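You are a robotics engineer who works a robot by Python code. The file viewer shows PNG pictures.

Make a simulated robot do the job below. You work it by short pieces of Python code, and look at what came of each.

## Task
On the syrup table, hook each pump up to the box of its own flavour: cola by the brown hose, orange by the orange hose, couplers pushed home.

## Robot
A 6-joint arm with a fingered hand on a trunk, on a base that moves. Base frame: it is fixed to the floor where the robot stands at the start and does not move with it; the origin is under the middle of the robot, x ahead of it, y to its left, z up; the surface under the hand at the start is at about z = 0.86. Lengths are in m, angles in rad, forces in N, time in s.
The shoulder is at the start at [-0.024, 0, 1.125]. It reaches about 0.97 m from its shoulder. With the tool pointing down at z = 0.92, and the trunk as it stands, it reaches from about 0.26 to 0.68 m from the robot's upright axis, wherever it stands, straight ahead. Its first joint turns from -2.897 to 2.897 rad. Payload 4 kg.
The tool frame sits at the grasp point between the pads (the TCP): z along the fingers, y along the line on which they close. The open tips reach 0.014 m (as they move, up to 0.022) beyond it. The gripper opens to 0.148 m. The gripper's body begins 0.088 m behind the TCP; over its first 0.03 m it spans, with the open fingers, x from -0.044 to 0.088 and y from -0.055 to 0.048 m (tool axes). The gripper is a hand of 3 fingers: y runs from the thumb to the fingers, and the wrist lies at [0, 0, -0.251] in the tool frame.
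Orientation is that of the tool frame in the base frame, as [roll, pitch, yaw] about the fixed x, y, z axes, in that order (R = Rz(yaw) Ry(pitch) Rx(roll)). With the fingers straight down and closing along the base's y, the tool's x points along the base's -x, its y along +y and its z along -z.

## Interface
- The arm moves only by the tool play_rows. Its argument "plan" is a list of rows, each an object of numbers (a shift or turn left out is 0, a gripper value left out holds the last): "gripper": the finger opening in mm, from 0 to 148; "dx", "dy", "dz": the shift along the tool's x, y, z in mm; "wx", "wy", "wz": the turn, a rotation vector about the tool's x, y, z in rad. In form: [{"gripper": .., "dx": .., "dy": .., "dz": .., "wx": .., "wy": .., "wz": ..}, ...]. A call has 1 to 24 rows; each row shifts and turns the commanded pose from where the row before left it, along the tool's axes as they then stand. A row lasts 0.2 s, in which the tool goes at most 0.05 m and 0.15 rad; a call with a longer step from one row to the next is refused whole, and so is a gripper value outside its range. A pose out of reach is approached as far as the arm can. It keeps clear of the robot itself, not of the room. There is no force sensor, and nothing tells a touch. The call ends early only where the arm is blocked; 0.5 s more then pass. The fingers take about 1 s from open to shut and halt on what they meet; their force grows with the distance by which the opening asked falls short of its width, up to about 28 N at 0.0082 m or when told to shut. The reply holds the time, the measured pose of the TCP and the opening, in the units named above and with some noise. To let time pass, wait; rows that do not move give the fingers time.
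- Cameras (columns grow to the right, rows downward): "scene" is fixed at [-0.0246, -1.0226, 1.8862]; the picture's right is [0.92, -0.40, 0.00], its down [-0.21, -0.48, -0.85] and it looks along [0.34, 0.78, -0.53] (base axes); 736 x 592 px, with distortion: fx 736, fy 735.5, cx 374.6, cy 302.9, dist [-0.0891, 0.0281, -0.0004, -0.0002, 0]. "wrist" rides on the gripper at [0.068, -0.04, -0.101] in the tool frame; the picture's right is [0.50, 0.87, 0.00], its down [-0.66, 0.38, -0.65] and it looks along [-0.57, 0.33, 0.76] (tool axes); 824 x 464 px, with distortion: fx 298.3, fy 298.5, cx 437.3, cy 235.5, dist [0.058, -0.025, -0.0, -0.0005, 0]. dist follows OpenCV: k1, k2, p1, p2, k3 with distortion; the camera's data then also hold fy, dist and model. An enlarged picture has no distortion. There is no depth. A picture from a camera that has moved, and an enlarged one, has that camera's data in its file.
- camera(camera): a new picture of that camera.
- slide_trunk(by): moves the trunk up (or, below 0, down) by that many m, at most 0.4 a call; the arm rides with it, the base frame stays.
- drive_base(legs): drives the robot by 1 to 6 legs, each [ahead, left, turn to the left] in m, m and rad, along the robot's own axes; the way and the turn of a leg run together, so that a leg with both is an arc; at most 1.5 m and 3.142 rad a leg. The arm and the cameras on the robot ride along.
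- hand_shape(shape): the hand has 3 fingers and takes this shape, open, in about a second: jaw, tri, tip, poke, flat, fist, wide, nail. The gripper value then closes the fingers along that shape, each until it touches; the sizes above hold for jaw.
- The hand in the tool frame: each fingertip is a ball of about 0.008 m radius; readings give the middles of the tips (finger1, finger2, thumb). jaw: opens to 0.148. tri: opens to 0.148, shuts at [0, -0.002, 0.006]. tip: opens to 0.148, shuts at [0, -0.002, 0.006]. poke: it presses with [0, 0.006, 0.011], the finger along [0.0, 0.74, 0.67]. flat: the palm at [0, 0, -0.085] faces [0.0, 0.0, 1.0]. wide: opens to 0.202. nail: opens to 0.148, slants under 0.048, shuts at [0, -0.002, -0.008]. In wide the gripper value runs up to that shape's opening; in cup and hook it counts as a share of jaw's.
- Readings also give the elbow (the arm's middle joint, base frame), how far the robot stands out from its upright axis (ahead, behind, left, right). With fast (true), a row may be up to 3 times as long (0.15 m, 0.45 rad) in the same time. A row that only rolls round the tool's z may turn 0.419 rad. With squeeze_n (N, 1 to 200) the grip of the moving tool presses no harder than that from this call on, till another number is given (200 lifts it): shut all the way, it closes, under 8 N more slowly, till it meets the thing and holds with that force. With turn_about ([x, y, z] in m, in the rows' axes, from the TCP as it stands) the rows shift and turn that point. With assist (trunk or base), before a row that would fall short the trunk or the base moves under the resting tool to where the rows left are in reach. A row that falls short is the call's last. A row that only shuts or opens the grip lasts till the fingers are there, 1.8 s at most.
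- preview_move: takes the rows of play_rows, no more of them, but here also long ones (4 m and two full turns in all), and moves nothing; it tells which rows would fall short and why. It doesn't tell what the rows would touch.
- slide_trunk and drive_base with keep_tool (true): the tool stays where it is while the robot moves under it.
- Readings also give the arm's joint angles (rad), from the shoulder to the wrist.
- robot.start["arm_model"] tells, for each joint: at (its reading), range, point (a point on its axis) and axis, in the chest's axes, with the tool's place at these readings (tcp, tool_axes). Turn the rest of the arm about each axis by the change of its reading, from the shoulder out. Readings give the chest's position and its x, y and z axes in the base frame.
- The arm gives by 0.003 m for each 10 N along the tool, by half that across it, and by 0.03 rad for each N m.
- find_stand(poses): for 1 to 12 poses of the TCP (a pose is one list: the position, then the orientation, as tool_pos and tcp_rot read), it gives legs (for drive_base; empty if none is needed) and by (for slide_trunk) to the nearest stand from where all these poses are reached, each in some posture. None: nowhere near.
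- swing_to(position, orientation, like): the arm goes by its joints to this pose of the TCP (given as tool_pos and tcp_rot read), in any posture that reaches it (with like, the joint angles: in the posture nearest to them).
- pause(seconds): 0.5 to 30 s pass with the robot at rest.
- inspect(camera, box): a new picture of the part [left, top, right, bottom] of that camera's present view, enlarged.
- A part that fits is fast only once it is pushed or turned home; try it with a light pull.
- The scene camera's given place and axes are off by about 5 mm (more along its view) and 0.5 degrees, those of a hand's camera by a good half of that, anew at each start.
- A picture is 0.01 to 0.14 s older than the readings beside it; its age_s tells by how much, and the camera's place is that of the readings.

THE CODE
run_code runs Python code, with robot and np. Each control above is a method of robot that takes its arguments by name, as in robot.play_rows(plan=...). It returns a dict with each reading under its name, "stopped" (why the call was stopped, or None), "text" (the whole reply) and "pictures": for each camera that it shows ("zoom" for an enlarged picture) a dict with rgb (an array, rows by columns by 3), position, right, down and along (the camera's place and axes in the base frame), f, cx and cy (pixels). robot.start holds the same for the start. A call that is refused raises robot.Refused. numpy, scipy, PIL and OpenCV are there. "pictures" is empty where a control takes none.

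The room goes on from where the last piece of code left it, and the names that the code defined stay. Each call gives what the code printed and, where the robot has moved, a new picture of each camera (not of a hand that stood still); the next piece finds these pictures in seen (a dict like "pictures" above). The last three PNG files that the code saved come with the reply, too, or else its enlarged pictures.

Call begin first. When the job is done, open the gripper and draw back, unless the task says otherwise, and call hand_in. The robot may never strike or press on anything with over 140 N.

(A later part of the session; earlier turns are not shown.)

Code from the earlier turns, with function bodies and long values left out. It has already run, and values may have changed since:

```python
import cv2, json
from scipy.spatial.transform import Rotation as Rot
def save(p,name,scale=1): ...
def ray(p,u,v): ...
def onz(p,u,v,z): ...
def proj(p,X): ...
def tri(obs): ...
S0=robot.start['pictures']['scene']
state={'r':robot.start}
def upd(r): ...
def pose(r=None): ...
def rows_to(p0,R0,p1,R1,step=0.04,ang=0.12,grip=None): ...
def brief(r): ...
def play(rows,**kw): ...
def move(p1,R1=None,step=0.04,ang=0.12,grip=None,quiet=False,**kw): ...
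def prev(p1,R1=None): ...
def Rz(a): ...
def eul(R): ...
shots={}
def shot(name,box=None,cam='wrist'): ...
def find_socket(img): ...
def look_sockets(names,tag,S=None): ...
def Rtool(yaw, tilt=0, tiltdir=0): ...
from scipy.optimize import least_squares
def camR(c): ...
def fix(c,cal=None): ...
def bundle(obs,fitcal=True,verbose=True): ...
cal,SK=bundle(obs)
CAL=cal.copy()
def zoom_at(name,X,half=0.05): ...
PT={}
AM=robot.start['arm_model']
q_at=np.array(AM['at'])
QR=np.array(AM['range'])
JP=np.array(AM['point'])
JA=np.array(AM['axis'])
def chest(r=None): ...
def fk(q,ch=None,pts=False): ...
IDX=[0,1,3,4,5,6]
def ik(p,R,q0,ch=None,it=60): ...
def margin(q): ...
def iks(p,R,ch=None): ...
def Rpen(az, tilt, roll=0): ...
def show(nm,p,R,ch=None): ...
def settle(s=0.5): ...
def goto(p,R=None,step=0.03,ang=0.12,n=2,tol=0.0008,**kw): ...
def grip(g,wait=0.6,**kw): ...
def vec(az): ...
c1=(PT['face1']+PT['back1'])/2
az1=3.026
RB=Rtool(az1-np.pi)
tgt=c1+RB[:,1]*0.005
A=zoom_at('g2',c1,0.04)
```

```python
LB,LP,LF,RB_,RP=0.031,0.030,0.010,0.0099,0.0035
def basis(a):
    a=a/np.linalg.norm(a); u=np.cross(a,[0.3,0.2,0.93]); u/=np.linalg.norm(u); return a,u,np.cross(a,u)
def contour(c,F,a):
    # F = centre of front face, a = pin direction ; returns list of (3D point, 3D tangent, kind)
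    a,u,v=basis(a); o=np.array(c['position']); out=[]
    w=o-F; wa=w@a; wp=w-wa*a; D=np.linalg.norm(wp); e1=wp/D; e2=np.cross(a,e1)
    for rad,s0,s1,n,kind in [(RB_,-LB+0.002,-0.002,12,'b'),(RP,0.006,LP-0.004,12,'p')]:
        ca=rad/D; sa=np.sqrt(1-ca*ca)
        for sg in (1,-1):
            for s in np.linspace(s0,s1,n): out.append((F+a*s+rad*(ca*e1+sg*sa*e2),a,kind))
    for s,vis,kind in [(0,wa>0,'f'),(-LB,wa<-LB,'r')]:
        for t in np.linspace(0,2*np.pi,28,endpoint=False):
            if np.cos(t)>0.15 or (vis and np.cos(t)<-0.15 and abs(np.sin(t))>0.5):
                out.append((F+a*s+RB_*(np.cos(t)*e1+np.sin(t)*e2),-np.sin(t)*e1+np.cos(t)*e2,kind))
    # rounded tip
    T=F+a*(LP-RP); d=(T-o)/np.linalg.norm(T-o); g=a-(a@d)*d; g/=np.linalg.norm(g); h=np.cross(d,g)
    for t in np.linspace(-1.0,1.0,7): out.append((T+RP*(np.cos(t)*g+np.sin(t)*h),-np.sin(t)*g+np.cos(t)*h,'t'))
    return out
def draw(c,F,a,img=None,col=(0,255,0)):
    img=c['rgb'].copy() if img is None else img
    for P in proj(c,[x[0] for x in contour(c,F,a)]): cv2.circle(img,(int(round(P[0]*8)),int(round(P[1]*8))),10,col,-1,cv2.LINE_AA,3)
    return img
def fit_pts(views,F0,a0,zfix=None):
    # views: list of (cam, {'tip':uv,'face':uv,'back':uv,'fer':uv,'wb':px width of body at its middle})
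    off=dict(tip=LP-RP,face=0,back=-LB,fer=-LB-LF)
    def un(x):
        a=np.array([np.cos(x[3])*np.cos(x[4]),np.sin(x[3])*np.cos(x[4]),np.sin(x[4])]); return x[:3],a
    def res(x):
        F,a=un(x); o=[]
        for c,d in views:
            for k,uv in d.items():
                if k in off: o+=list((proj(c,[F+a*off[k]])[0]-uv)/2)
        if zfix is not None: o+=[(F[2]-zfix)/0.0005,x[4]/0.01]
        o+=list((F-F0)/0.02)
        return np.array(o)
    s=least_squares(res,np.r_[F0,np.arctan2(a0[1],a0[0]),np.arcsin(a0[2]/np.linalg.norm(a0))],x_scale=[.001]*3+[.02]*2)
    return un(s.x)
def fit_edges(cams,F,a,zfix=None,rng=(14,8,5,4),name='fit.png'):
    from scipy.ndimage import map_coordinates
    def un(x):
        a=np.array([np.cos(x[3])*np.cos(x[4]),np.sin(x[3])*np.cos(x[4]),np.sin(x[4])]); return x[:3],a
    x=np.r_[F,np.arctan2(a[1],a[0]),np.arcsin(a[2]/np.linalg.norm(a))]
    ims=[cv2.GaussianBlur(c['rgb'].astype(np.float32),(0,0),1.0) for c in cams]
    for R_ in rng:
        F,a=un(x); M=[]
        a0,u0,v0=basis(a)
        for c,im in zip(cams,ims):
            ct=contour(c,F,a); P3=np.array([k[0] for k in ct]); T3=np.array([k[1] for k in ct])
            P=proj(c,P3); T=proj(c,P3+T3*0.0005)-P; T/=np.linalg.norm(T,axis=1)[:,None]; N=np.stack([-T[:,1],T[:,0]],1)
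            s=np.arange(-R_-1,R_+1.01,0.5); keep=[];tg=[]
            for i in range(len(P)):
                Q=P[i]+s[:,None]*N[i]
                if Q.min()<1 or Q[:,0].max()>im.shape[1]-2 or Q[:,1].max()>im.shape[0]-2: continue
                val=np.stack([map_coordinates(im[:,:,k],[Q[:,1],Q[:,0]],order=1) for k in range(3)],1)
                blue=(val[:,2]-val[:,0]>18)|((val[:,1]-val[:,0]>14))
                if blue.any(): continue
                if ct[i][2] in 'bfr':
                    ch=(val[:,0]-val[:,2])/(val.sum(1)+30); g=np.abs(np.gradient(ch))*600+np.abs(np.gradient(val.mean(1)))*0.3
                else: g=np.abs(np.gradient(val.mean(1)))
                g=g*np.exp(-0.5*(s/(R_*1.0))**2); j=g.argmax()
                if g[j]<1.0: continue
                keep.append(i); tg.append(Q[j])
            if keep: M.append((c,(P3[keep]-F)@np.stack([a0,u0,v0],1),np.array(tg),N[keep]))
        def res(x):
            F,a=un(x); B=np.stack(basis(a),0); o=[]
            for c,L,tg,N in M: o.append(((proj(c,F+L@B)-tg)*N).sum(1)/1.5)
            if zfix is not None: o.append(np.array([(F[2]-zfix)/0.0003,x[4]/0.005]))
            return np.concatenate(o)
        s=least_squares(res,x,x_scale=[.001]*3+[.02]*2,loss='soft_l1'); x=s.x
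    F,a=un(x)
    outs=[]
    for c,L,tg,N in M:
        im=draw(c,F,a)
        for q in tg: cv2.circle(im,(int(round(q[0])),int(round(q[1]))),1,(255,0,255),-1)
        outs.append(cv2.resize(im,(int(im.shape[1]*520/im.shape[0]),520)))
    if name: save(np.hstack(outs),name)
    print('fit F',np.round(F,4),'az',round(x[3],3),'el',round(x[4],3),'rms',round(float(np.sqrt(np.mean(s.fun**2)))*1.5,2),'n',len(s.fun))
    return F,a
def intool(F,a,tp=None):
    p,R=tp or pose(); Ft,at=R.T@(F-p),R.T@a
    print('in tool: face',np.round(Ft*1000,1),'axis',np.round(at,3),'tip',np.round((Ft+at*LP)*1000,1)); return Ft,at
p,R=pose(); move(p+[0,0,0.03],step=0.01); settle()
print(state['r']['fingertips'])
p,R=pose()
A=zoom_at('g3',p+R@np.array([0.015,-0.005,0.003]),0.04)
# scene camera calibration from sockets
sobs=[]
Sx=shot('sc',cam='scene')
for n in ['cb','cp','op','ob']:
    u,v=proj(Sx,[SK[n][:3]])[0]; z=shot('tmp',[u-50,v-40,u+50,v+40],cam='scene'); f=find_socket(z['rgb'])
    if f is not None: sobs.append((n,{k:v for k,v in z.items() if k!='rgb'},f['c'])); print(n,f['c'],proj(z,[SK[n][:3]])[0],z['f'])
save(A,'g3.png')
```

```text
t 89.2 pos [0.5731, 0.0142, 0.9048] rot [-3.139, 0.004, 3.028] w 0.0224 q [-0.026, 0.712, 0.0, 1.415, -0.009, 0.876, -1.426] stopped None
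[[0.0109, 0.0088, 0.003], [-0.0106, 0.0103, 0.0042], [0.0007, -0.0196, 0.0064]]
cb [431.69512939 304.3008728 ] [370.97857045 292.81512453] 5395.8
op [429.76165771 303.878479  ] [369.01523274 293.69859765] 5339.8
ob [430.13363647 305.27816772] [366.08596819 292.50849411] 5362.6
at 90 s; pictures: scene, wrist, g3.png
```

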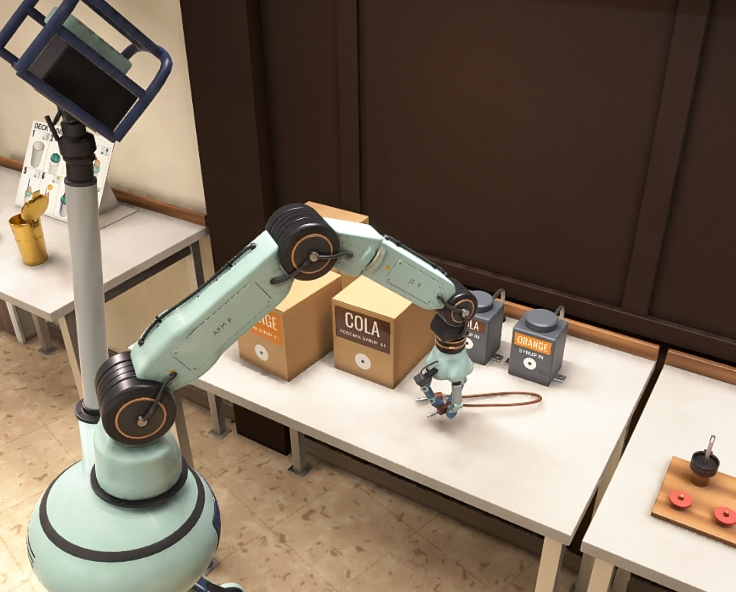

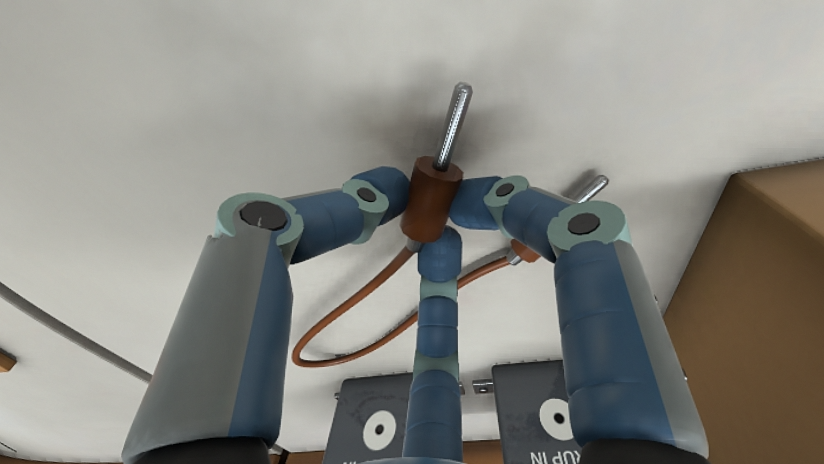

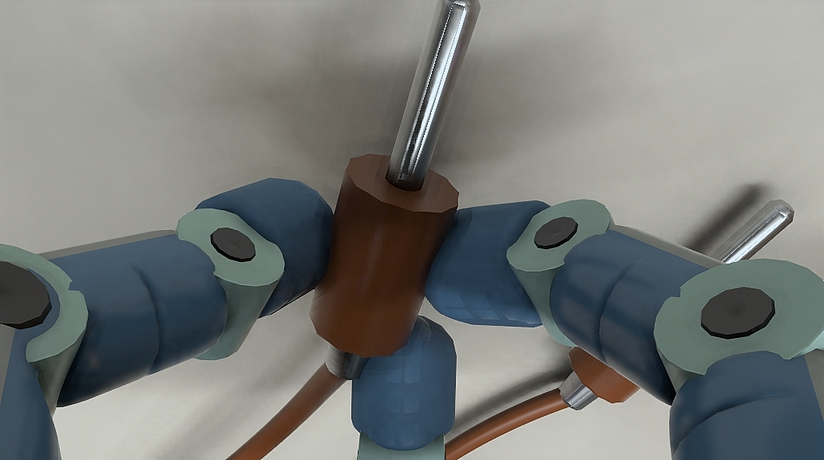

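```python
SCAL=np.zeros(6)
def fix(c,cal=None):
    if cal is None: cal=SCAL if c.get('cam')=='scene' else CAL
    R=camR(c); U,_,Vt=np.linalg.svd(R); R=U@Vt
    R2=R@Rot.from_rotvec(cal[3:]).as_matrix()
    d=dict(c); d['position']=np.array(c['position'])+R@cal[:3]; d['right'],d['down'],d['along']=R2.T
    return d
def res(x):
    return np.concatenate([(proj(fix(c,x),[SK[n][:3]])[0]-uv)/2 for n,c,uv in sobs]+[x[:3]/0.007,x[3:]/0.01])
s=least_squares(res,np.zeros(6),x_scale=0.001); SCAL=s.x; print(SCAL,s.fun)
def szoom(name,X,half=0.075):
    p=fix(dict(S0,cam='scene')); d=(np.array(X)-p['position'])@p['along']; u,v=proj(p,[X])[0]
    h=half/d*736; w=h*736/592
    return fix(shot(name,[u-w,v-h,u+w,v+h],cam='scene'))
p,R=pose()
A=zoom_at('g3',p+R@np.array([0.02,-0.005,0.003]),0.05)
Bs=szoom('g3s',p)
F,a=fit_pts([(fix(shots['g2']),dict(face=(425,140),back=(374,292),fer=(358,338)))],p-[0.015,0,0.03],vec(3.3)); 
Ft,at=intool(F,a,shots['g2']['tool'])
save(np.hstack([draw(A,p+R@Ft,R@at),cv2.resize(draw(Bs,p+R@Ft,R@at),(575,A['rgb'].shape[0]))]),'g3.png')
F,a=fit_edges([A],p+R@Ft,R@at,rng=(25,14,8,5,4)); intool(F,a)
save(draw(Bs,F,a),'g3s.png')
```

```text
[-0.00190386 -0.00066252 -0.00320791  0.0018644  -0.00999257  0.00192537] [ 0.29652179  0.08136048 -0.01430969 -0.01184295 -0.31385097 -0.07974993
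 -0.27198005 -0.0946452  -0.45827304  0.18644034 -0.99925704  0.19253671]
in tool: face [10.4 -4.8 20.1] axis [ 0.939 -0.179  0.293] tip [ 38.6 -10.1  28.9]
fit F [0.5679 0.0117 0.8759] az -3.042 el -0.466 rms 2.21 n 83
in tool: face [ 5.1 -2.9 29.2] axis [ 0.875 -0.188  0.446] tip [31.4 -8.6 42.6]
at 90 s; pictures: g3.png, fit.png, g3s.png
```

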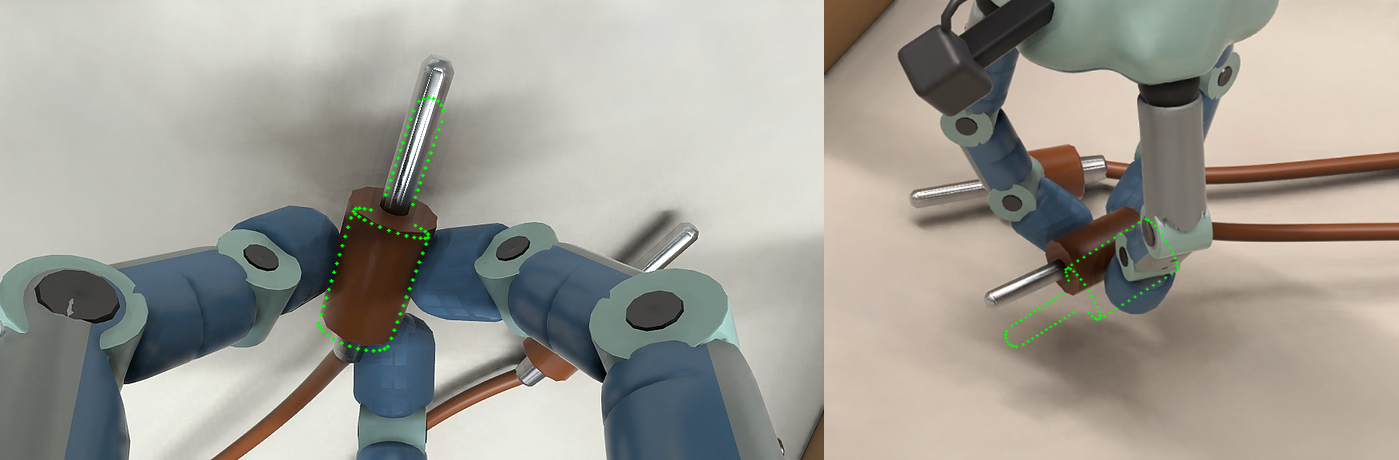

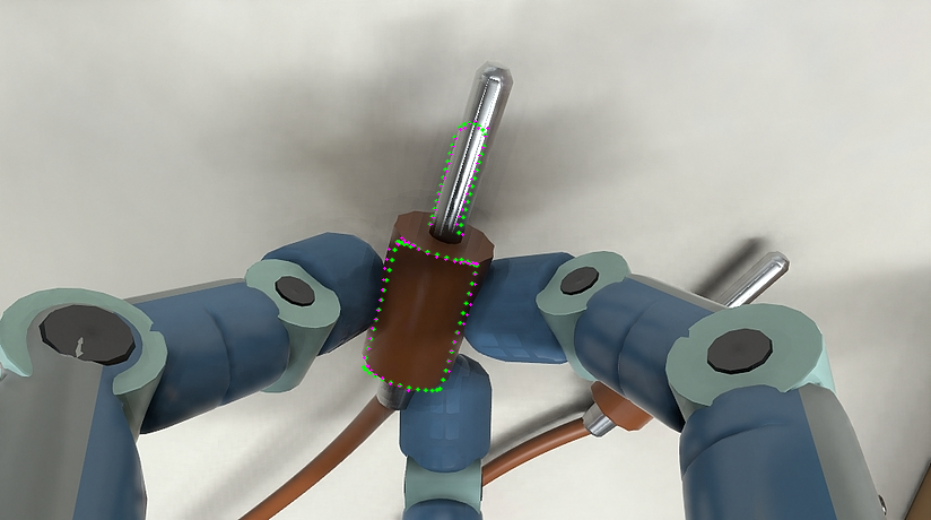

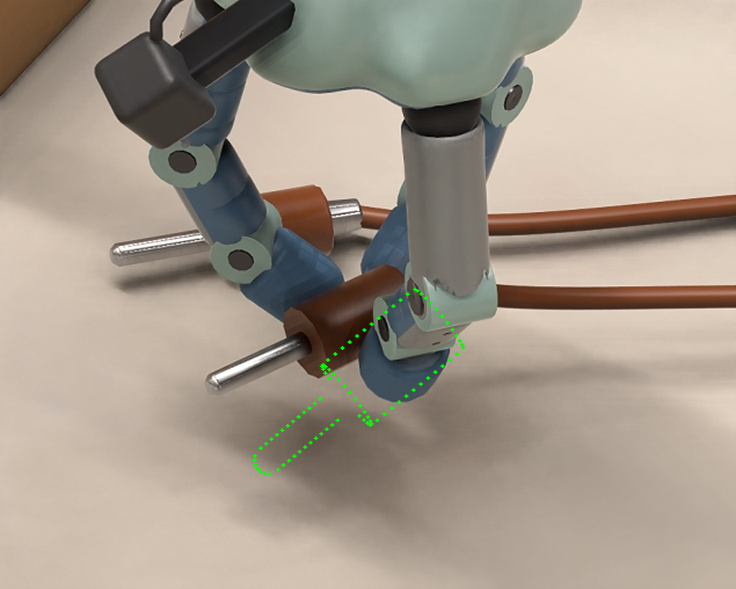

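```python
F,a=fit_pts([(A,dict(tip=(436,70),face=(394,211))),(Bs,dict(tip=(217,381),face=(305,343)))],p,vec(3.3)); intool(F,a)
F,a=fit_edges([A],F,a,rng=(8,5,4),name=None); intool(F,a)
F,a=fit_edges([A,Bs],F,a,rng=(8,5,4)); Ft,at=intool(F,a)
```

```text
in tool: face [ 22.5 -11.9   0.3] axis [ 0.968 -0.244  0.063] tip [ 51.5 -19.2   2.2]
fit F [0.5531 0.007  0.8965] az -2.998 el -0.059 rms 1.42 n 71
in tool: face [19.2 -9.3  8.5] axis [ 0.966 -0.254  0.056] tip [ 48.1 -17.   10.2]
fit F [0.553  0.0069 0.8971] az -2.999 el -0.034 rms 1.99 n 120
in tool: face [19.3 -9.5  7.9] axis [ 0.967 -0.253  0.031] tip [ 48.3 -17.1   8.8]
at 90 s; pictures: fit.png
```

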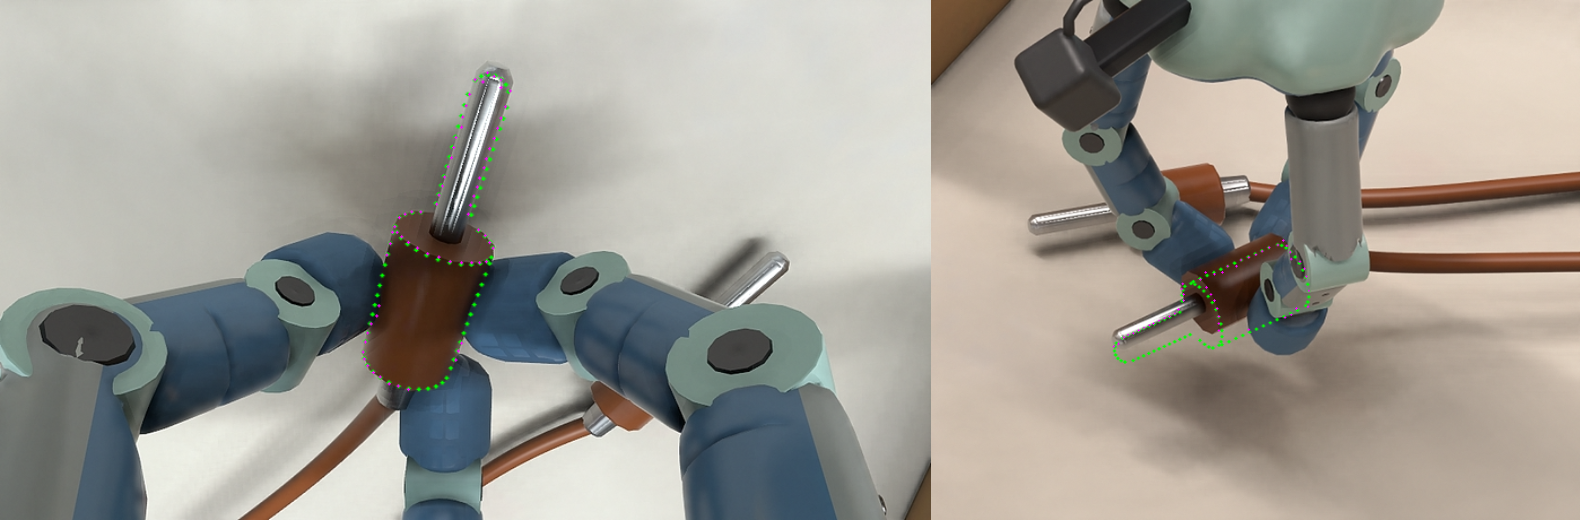

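```python
from scipy.ndimage import map_coordinates
DIM=dict(LB=0.031,LP=0.030,RB=0.0099,RP=0.0035)
def contour(c,F,a,D_=None):
    D_=D_ or DIM; LB,LP,RB_,RP=D_['LB'],D_['LP'],D_['RB'],D_['RP']
    a,u,v=basis(a); o=np.array(c['position']); out=[]
    w=o-F; wa=w@a; wp=w-wa*a; D=np.linalg.norm(wp); e1=wp/D; e2=np.cross(a,e1)
    for rad,s0,s1,n,kind in [(RB_,-LB+0.002,-0.002,14,'b'),(RP,0.008,LP-0.005,12,'p')]:
        ca=rad/D; sa=np.sqrt(1-ca*ca)
        for sg in (1,-1):
            for s in np.linspace(s0,s1,n):
                nn=(ca*e1+sg*sa*e2); out.append((F+a*s+rad*nn,a,kind,nn))
    for s,kind,sg in [(0,'f',1),(-LB,'r',-1)]:
        vis=(wa-s)*sg>0
        for t in np.linspace(0,2*np.pi,40,endpoint=False)+0.01:
            nn=np.cos(t)*e1+np.sin(t)*e2
            front=np.cos(t)>0
            k=kind if not(front and vis) else kind.upper()
            ok=abs(np.cos(t))>0.2 and (front or vis) and (abs(np.sin(t))>0.55 or (front and vis))
            out.append((F+a*s+RB_*nn,-np.sin(t)*e1+np.cos(t)*e2,k if ok else 'x',a*sg if front else nn))
    T=F+a*(LP-RP); d=(T-o)/np.linalg.norm(T-o); g=a-(a@d)*d; g/=np.linalg.norm(g); h=np.cross(d,g)
    for t in np.linspace(-0.8,0.8,7): nn=np.cos(t)*g+np.sin(t)*h; out.append((T+RP*nn,-np.sin(t)*g+np.cos(t)*h,'t',nn))
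    return out
def draw(c,F,a,img=None,col=(0,255,0)):
    img=c['rgb'].copy() if img is None else img
    for P in proj(c,[x[0] for x in contour(c,F,a) if x[2]!='x']): cv2.circle(img,(int(round(P[0]*8)),int(round(P[1]*8))),9,col,-1,cv2.LINE_AA,3)
    return img
def find_edges(c,F,a,R_,skip=''):
    im=cv2.GaussianBlur(c['rgb'].astype(np.float32),(0,0),0.9)
    ct=contour(c,F,a); P3=np.array([k[0] for k in ct]); T3=np.array([k[1] for k in ct]); N3=np.array([k[3] for k in ct])
    P=proj(c,P3); T=proj(c,P3+T3*0.0005)-P; T/=np.linalg.norm(T,axis=1)[:,None]; N=np.stack([-T[:,1],T[:,0]],1)
    N*=np.sign(((proj(c,P3+N3*0.0005)-P)*N).sum(1)+1e-12)[:,None]
    s=np.arange(R_+1,-R_-1.01,-0.5); keep=[];tg=[]
    for i in range(len(P)):
        k=ct[i][2]
        if k=='x' or k in skip: continue
        Q=P[i]+s[:,None]*N[i]
        if Q.min()<1 or Q[:,0].max()>im.shape[1]-2 or Q[:,1].max()>im.shape[0]-2: continue
        val=np.stack([map_coordinates(im[:,:,j],[Q[:,1],Q[:,0]],order=1) for j in range(3)],1)
        ch=(val[:,0]-val[:,2])/(val.sum(1)+30)
        if k in 'bfr':
            if (val[:,1]-val[:,0]>14).any() and k!='b': pass
            g=np.gradient(ch); j=g.argmax()
            if g[j]<0.012 or ch[-1]<0.15: continue
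            if (val[:,2]-val[:,0]>14).any() or (val[:,1]-val[:,0]>14).any(): continue
        elif k in 'FR':
            if ch.min()<0.15: continue
            g=np.abs(np.gradient(val[:,0])); j=g.argmax()
            if g[j]<1.2: continue
        else:
            if (val[:4,2]-val[:4,0]>14).any() or (val[:4,1]-val[:4,0]>14).any(): continue
            g=np.linalg.norm(np.gradient(val,axis=0),axis=1)/1.73; js=np.where(g>1.6)[0]
            if not len(js) or js[0]==0: continue
            j=js[0]
            while j+1<len(g) and g[j+1]>g[j]: j+=1
        if j in(0,len(s)-1): continue
        keep.append(i); tg.append(Q[j])
    return np.array(keep,int),np.array(tg).reshape(-1,2),N[keep]
def un(x):
    return x[:3],np.array([np.cos(x[3])*np.cos(x[4]),np.sin(x[3])*np.cos(x[4]),np.sin(x[4])])
def fit_edges(cams,F,a,zfix=None,rng=(10,6,4),name='fit.png',dims=False,slop=0.0,skip=''):
    x=np.r_[F,np.arctan2(a[1],a[0]),np.arcsin(a[2]/np.linalg.norm(a)),[DIM[k] for k in('LB','LP','RB','RP')],np.zeros(3*len(cams))]; d0=x[5:9].copy()
    for R_ in rng:
        F,a=un(x)
        M=[find_edges(c,F+x[9+3*i:12+3*i],a,R_*(0.7 if c.get('cam')=='scene' else 1),skip) for i,c in enumerate(cams)]
        def res(x):
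            F,a=un(x); o=[]; D_=dict(zip(('LB','LP','RB','RP'),x[5:9]))
            for i,(c,(keep,tg,N)) in enumerate(zip(cams,M)):
                if not len(keep): continue
                ct=contour(c,F+x[9+3*i:12+3*i],a,D_)
                o.append(((proj(c,np.array([ct[j][0] for j in keep]))-tg)*N).sum(1)/1.5)
            if zfix is not None: o.append(np.array([(F[2]-zfix)/0.0003,x[4]/0.005]))
            return np.concatenate(o)
        def res2(x):
            e=res(x); e=np.sign(e)*np.sqrt(2*(np.sqrt(1+e*e)-1))
            return np.r_[e,(x[5:9]-d0)/(0.002 if dims else 1e-6),x[9:]/max(slop,1e-6)]
        s=least_squares(res2,x,x_scale=[.001]*3+[.02]*2+[.001]*(len(x)-5),max_nfev=20); x=s.x
        if dims: DIM.update(zip(('LB','LP','RB','RP'),x[5:9]))
    F,a=un(x); outs=[]
    for i,(c,(keep,tg,N)) in enumerate(zip(cams,M)):
        im=draw(c,F+x[9+3*i:12+3*i],a)
        for q in tg: cv2.circle(im,(int(round(q[0])),int(round(q[1]))),1,(255,0,255),-1)
        outs.append(cv2.resize(im,(int(im.shape[1]*480/im.shape[0]),480)))
    if name: save(np.hstack(outs) if len(outs)<3 else np.vstack([np.hstack([o[:,:850] for o in outs[:2]]),np.hstack([o[:,:850] for o in (outs[2:]+outs[2:])[:2]])]),name)
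    e=res(x)
    print('fit F',np.round(F,4),'az',round(x[3],3),'el',round(x[4],3),'rms',round(float(np.sqrt(np.mean(e**2)))*1.5,2),'n',len(e), ('slop',np.round(x[9:]*1000,1).tolist()) if slop else '', DIM if dims else '')
    return F,a
cams=[fix(shots[k]) for k in ['b1','b2','a1z','g1']]
F1,a1=fit_edges(cams,PT['face1'],vec(3.026),rng=(16,10,6,4,4),dims=True,slop=0.0004,name='fit1.png')
F2,a2=fit_edges(cams[:3],PT['face2'],vec(2.96),rng=(16,10,6,4,4),dims=True,slop=0.0004,name='fit2.png')
F,a=fit_pts([(A,dict(tip=(436,70),face=(394,211))),(Bs,dict(tip=(217,381),face=(305,343)))],p,vec(3.3))
Fa,aa=fit_edges([A],F,a,name=None); intool(Fa,aa)
F,a=fit_edges([A,Bs],F,a,slop=0.001); Ft,at=intool(F,a)
```

```text
fit F [0.5551 0.0122 0.8714] az 3.037 el -0.036 rms 1.1 n 259 ('slop', [-2.2, -0.4, -0.5, 1.3, -0.1, -0.5, 0.2, 0.4, -0.0, 0.6, 0.1, 1.0]) {'LB': np.float64(0.0298240557743453), 'LP': np.float64(0.030545124344518677), 'RB': np.float64(0.00913643003437576), 'RP': np.float64(0.003211766001155062)}
fit F [0.5634 0.0556 0.8691] az 2.973 el -0.006 rms 1.15 n 202 ('slop', [-1.1, -0.6, -0.8, 0.7, -0.0, 0.4, 0.5, 0.6, 0.5]) {'LB': np.float64(0.02999965615727722), 'LP': np.float64(0.030451564661495543), 'RB': np.float64(0.009370080678454289), 'RP': np.float64(0.003604041348861923)}
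fit F [0.5512 0.006  0.9003] az -3.004 el -0.058 rms 2.22 n 49  
in tool: face [ 21.  -10.5   4.8] axis [ 0.967 -0.248  0.055] tip [ 50.  -18.    6.4]
fit F [0.5518 0.0067 0.9011] az -3.006 el -0.058 rms 1.81 n 108 ('slop', [-0.7, -0.8, -0.7, 0.7, 0.8, 0.7]) 
in tool: face [20.4 -9.7  4. ] axis [ 0.968 -0.246  0.055] tip [ 49.4 -17.1   5.6]
at 90 s; pictures: fit1.png, fit2.png, fit.png
```

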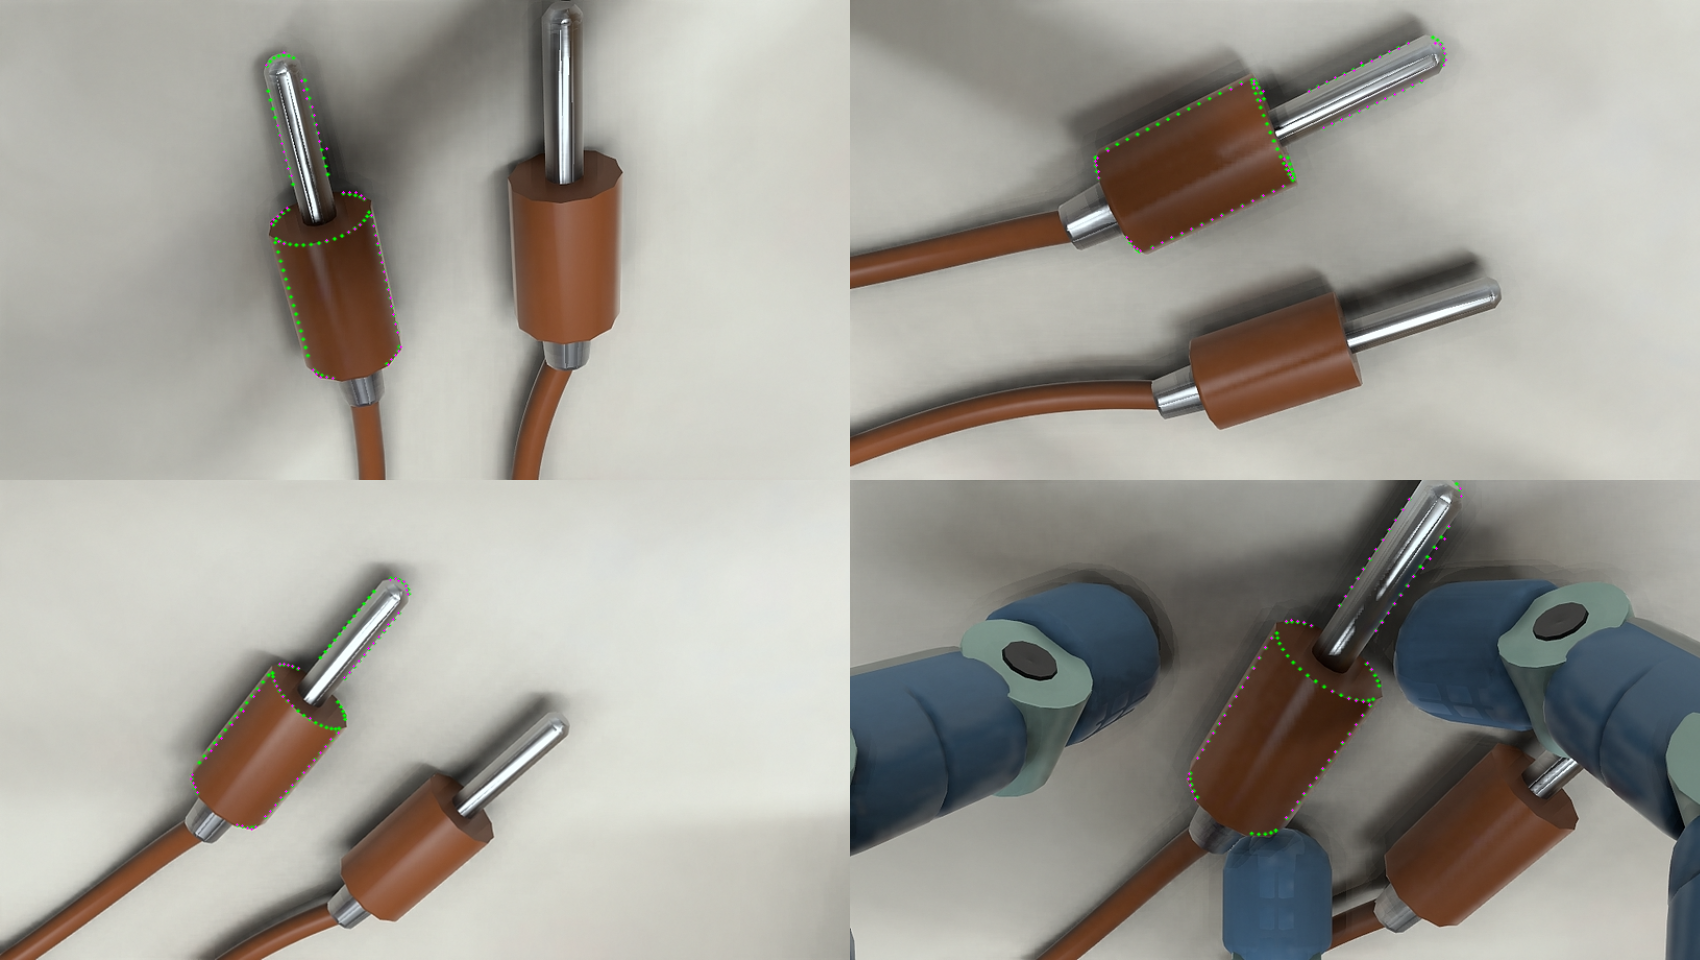

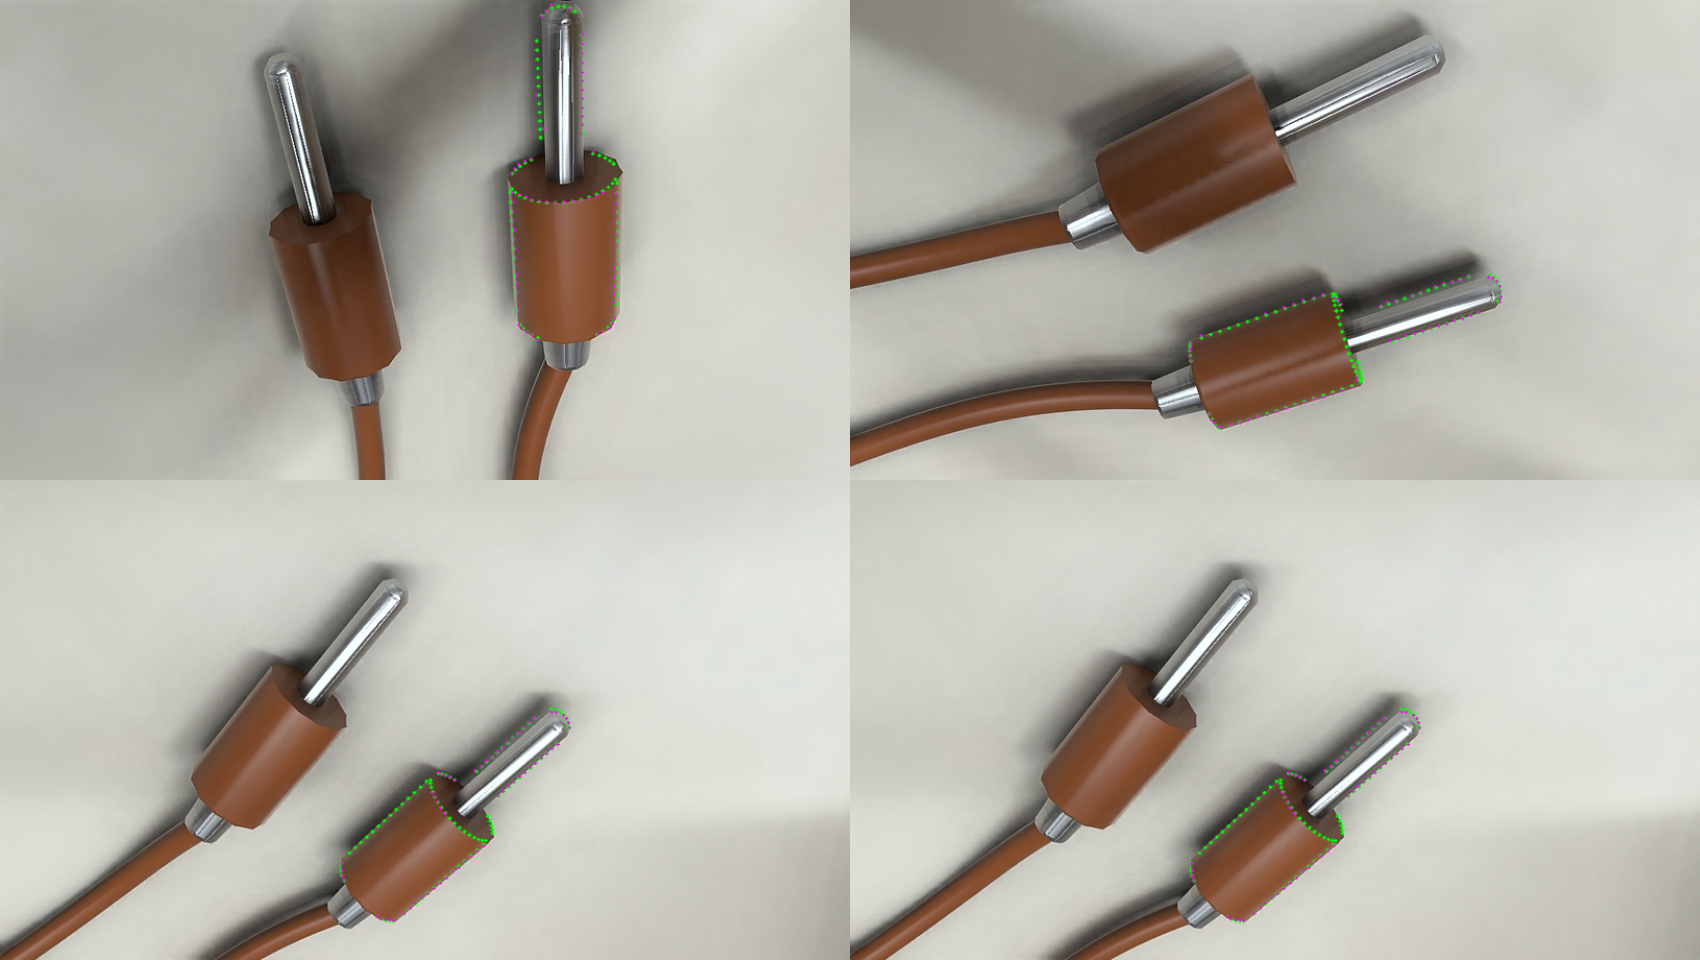

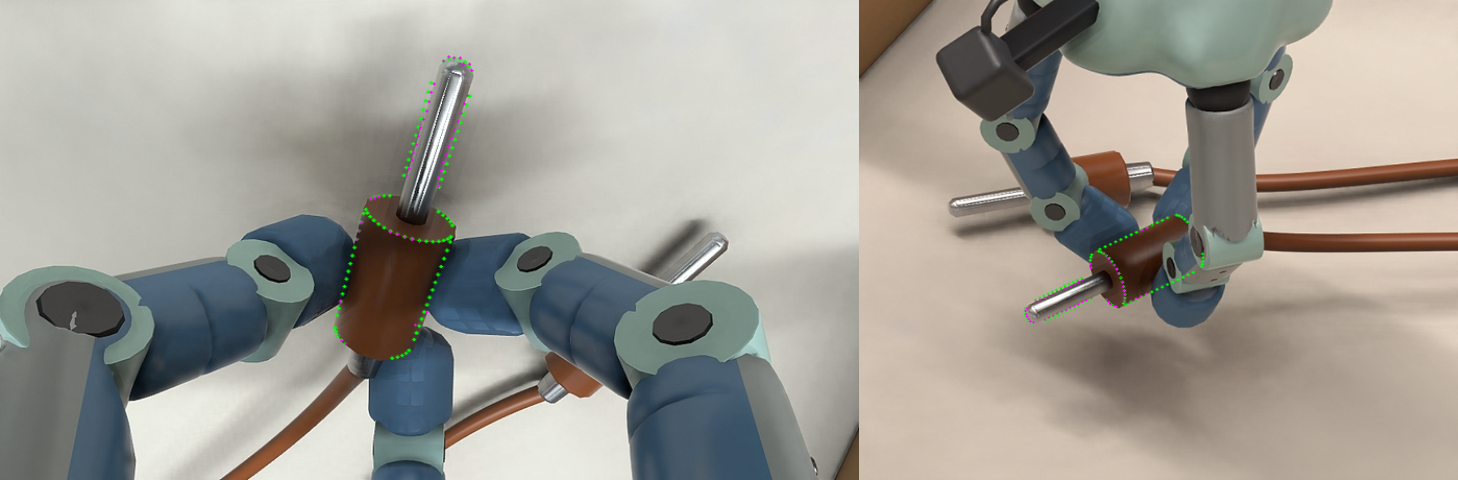

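```python
DIM.update(LB=0.030,LP=0.0303,RB=0.0093,RP=0.0033); LB,LP=0.030,0.0303
R1=Rtool(-2.15)
move([0.575,-0.05,0.905],Rtool(-0.8),step=0.02,ang=0.1)
move([0.57,-0.09,0.905],R1,step=0.02,ang=0.1)
move([0.585,-0.04,0.895],R1,step=0.02,ang=0.1)
goto([0.585,-0.04,0.876],R1,step=0.01)
```

```text
t 91.5 pos [0.5742, -0.0493, 0.9038] rot [-3.14, -0.002, 2.344] w 0.0224 q [0.086, 0.726, 0.0, 1.391, 0.016, 0.895, -0.867] stopped None
t 94.8 pos [0.5704, -0.092, 0.9067] rot [-3.14, -0.006, 0.99] w 0.0224 q [0.157, 0.724, 0.0, 1.389, 0.035, 0.897, 0.403] stopped None
t 95.9 pos [0.5837, -0.0386, 0.8938] rot [3.14, 0.003, 0.992] w 0.0224 q [0.063, 0.764, 0.0, 1.344, 0.005, 0.902, 0.513] stopped None
t 100.1 pos [0.5842, -0.04, 0.8747] rot [-3.141, -0.005, 0.993] w 0.0046 q [0.07, 0.794, 0.0, 1.351, 0.019, 0.862, 0.497] stopped None
at 100 s; pictures: scene, wrist
```

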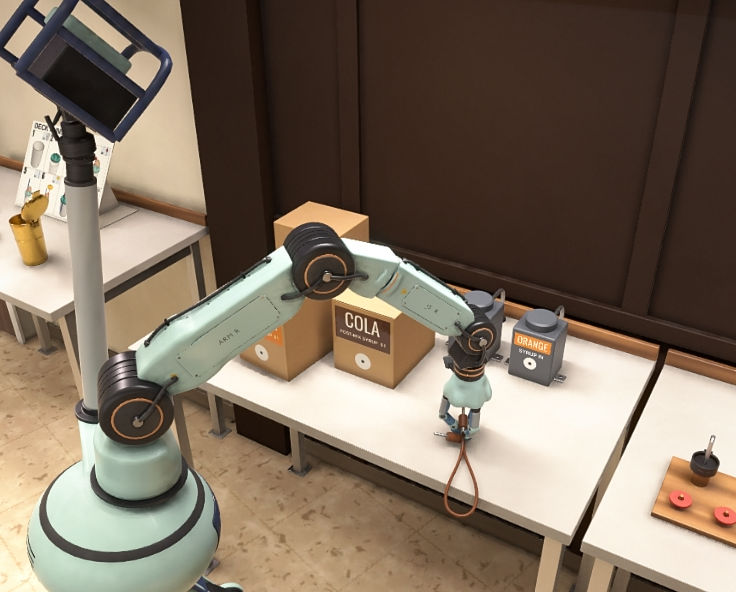

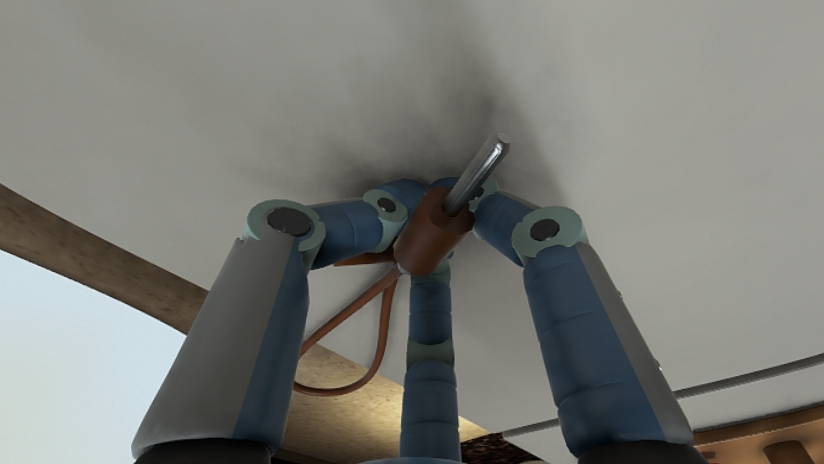

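```python
print(state['r']['fingertips'])
p,R=pose()
Bs=szoom('t',p+[-0.02,-0.06,0],0.16)
Bs=szoom('t',p,0.07)
A=zoom_at('t',p,0.06)
```

```text
[[0.0061, 0.001, 0.0047], [-0.0049, 0.0015, 0.0052], [0.0004, -0.009, 0.0039]]
at 100 s; pictures: 188_zoom.png, 189_zoom.png, 191_zoom.png
```

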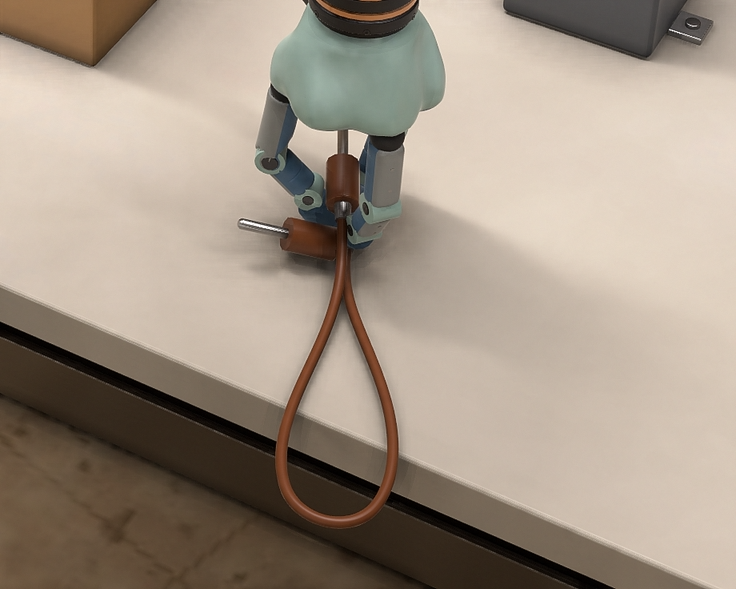

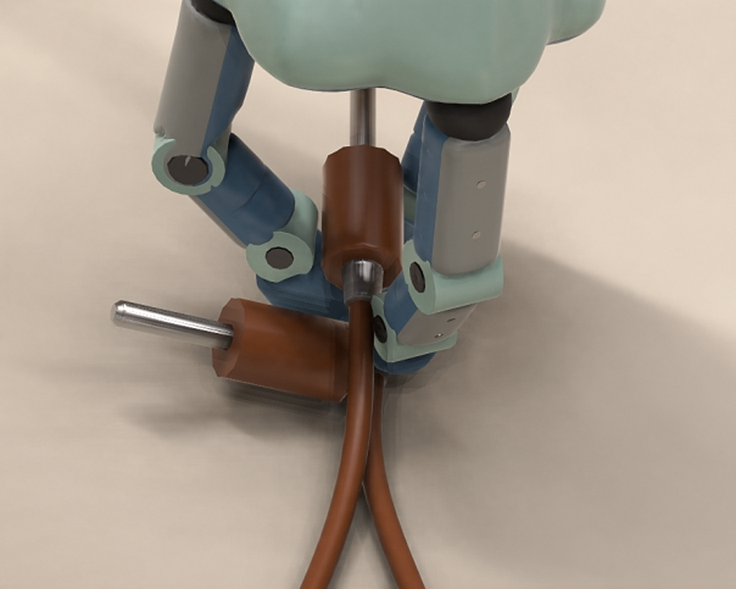

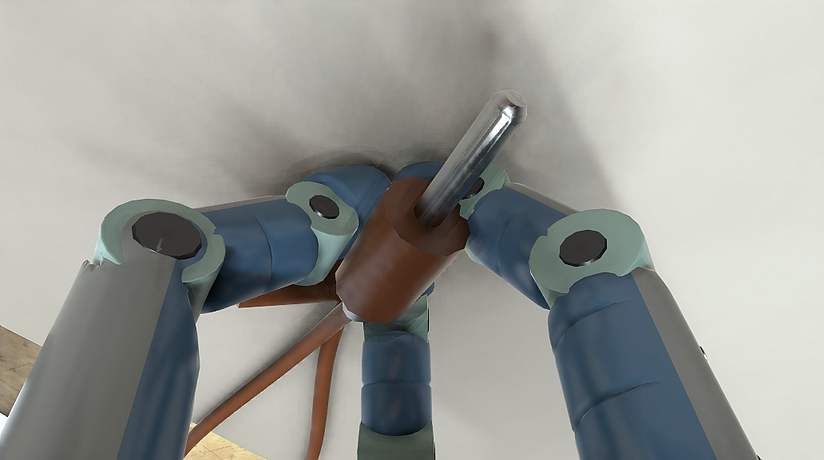

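```python
move([0.587,-0.04,0.882],R1,step=0.005)
move([0.65,-0.02,0.882],R1,step=0.006); settle()
p,R=pose(); print(state['r']['fingertips'])
Bs=szoom('t',p+[-0.04,-0.06,0],0.16)
```

```text
t 100.8 pos [0.5866, -0.0414, 0.8804] rot [3.14, 0.003, 0.992] w 0.0046 q [0.065, 0.791, 0.0, 1.333, 0.007, 0.887, 0.51] stopped None
t 103.6 pos [0.6497, -0.0198, 0.8814] rot [3.14, 0.003, 0.992] w 0.0046 q [0.028, 0.972, 0.0, 0.951, 0.0, 1.086, 0.55] stopped None
[[0.0061, 0.001, 0.0047], [-0.0049, 0.0015, 0.0052], [0.0, -0.0105, 0.0042]]
at 104 s; pictures: scene, wrist, 195_zoom.png
```

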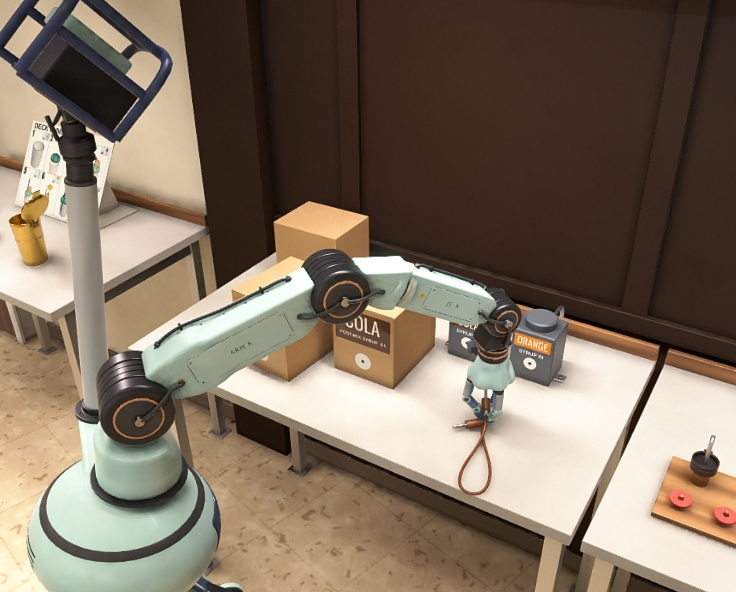

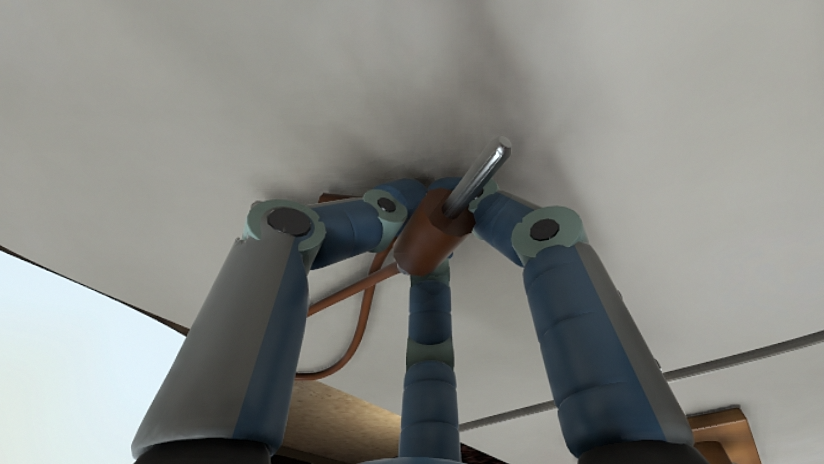

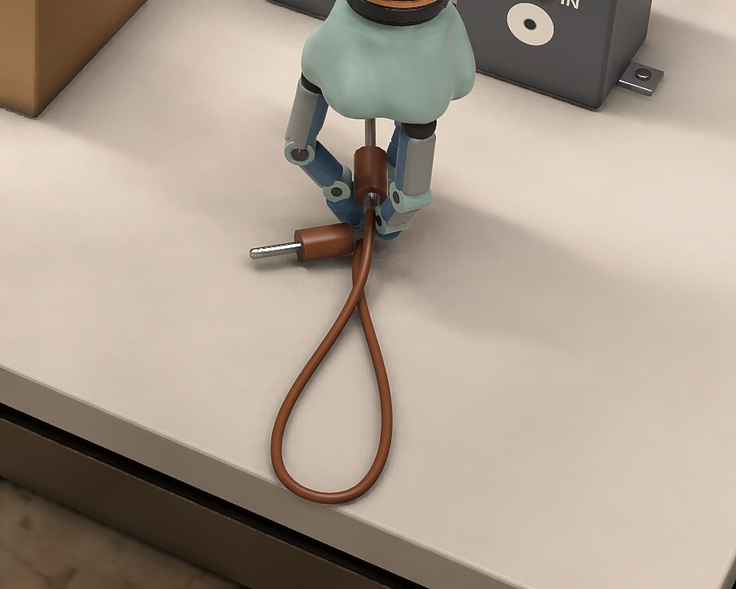

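```python
move([0.652,-0.015,0.905],R1,step=0.005)
move([0.57,0.03,0.905],R1,step=0.006); settle()
p,R=pose(); print(state['r']['fingertips'])
Bs=szoom('t',p+[-0.0,-0.08,-0.02],0.16)
```

```text
t 105.4 pos [0.6534, -0.0142, 0.9052] rot [-3.138, -0.001, 0.989] w 0.0046 q [0.023, 0.953, 0.0, 0.92, 0.009, 1.138, 0.557] stopped None
t 109.2 pos [0.5697, 0.0284, 0.9052] rot [-3.138, -0.003, 0.989] w 0.0 q [-0.049, 0.707, 0.0, 1.424, -0.003, 0.88, 0.634] stopped None
[[0.0055, 0.0018, 0.0059], [-0.004, 0.002, 0.0059], [0.0005, -0.0085, 0.004]]
at 110 s; pictures: scene, wrist, 200_zoom.png
```

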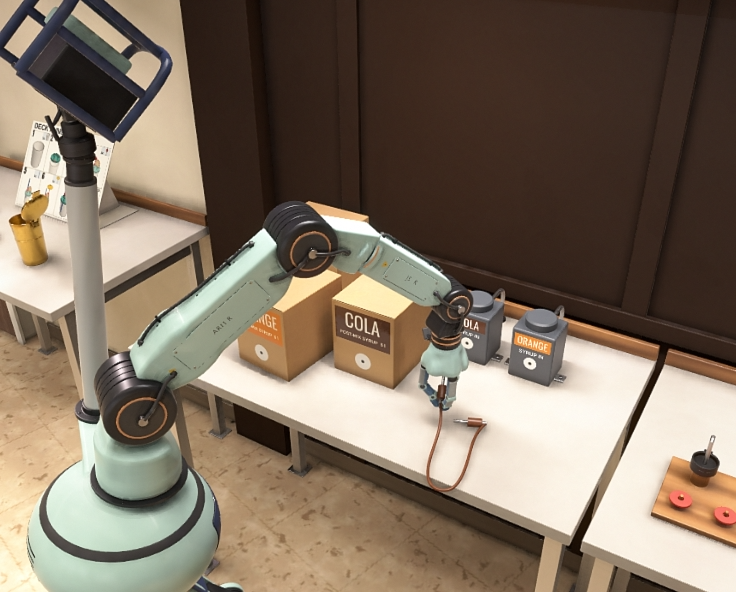

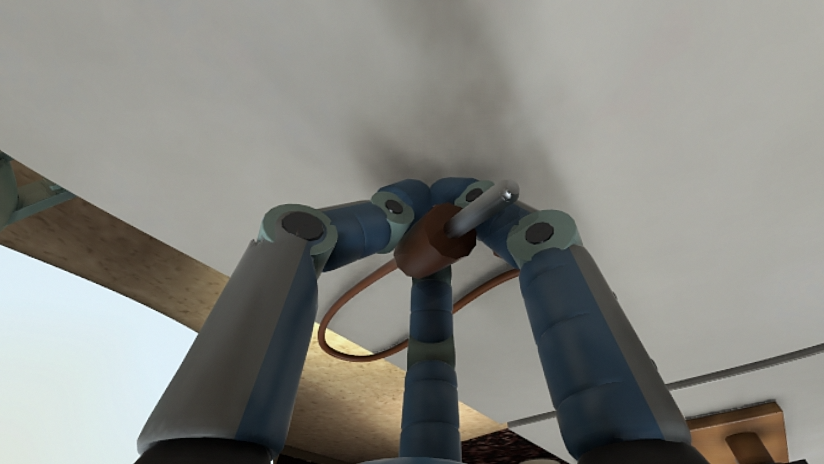

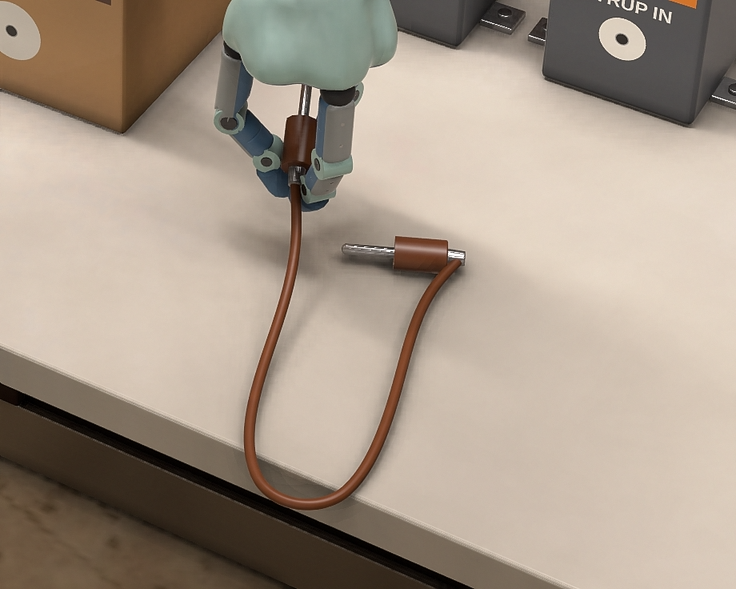

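```python
move([0.585,0.055,0.895],R1,step=0.005)
goto([0.585,0.055,0.8765],R1,step=0.005,n=1)
for g in [10,16,22,28,36,44]: grip(g,0.5)
A=zoom_at('t',pose()[0],0.06)
move([0.585,0.055,0.93],R1,step=0.01); settle()
```

```text
t 111.6 pos [0.5846, 0.0557, 0.8962] rot [-3.141, -0.002, 0.993] w 0.0 q [-0.093, 0.764, 0.0, 1.34, -0.014, 0.906, 0.677] stopped None
t 113.9 pos [0.5852, 0.0554, 0.8771] rot [-3.141, -0.002, 0.993] w 0.0 q [-0.091, 0.796, 0.0, 1.337, -0.014, 0.874, 0.677] stopped None
grip 10 w 0.0089 [[10.8, 6.0, 6.3], [-11.6, 6.8, 6.1], [0.0, -12.9, 5.0]]
grip 16 w 0.0148 [[13.7, 8.3, 6.1], [-13.9, 7.5, 6.0], [-0.4, -15.8, 6.0]]
grip 22 w 0.0207 [[15.9, 9.1, 6.3], [-16.9, 8.3, 6.5], [0.2, -18.9, 6.0]]
grip 28 w 0.0266 [[18.3, 11.8, 6.6], [-18.8, 10.8, 5.6], [0.9, -21.9, 5.5]]
grip 36 w 0.0339 [[21.5, 13.0, 6.0], [-22.2, 13.4, 5.9], [0.7, -26.4, 6.3]]
grip 44 w 0.0421 [[25.5, 14.7, 6.3], [-26.5, 14.5, 6.8], [0.2, -30.0, 5.6]]
t 122.7 pos [0.5854, 0.055, 0.9303] rot [3.138, 0.005, 0.993] w 0.0421 q [-0.094, 0.716, 0.0, 1.326, -0.021, 0.969, 0.684] stopped None
at 123 s; pictures: scene, wrist, 219_zoom.png
```

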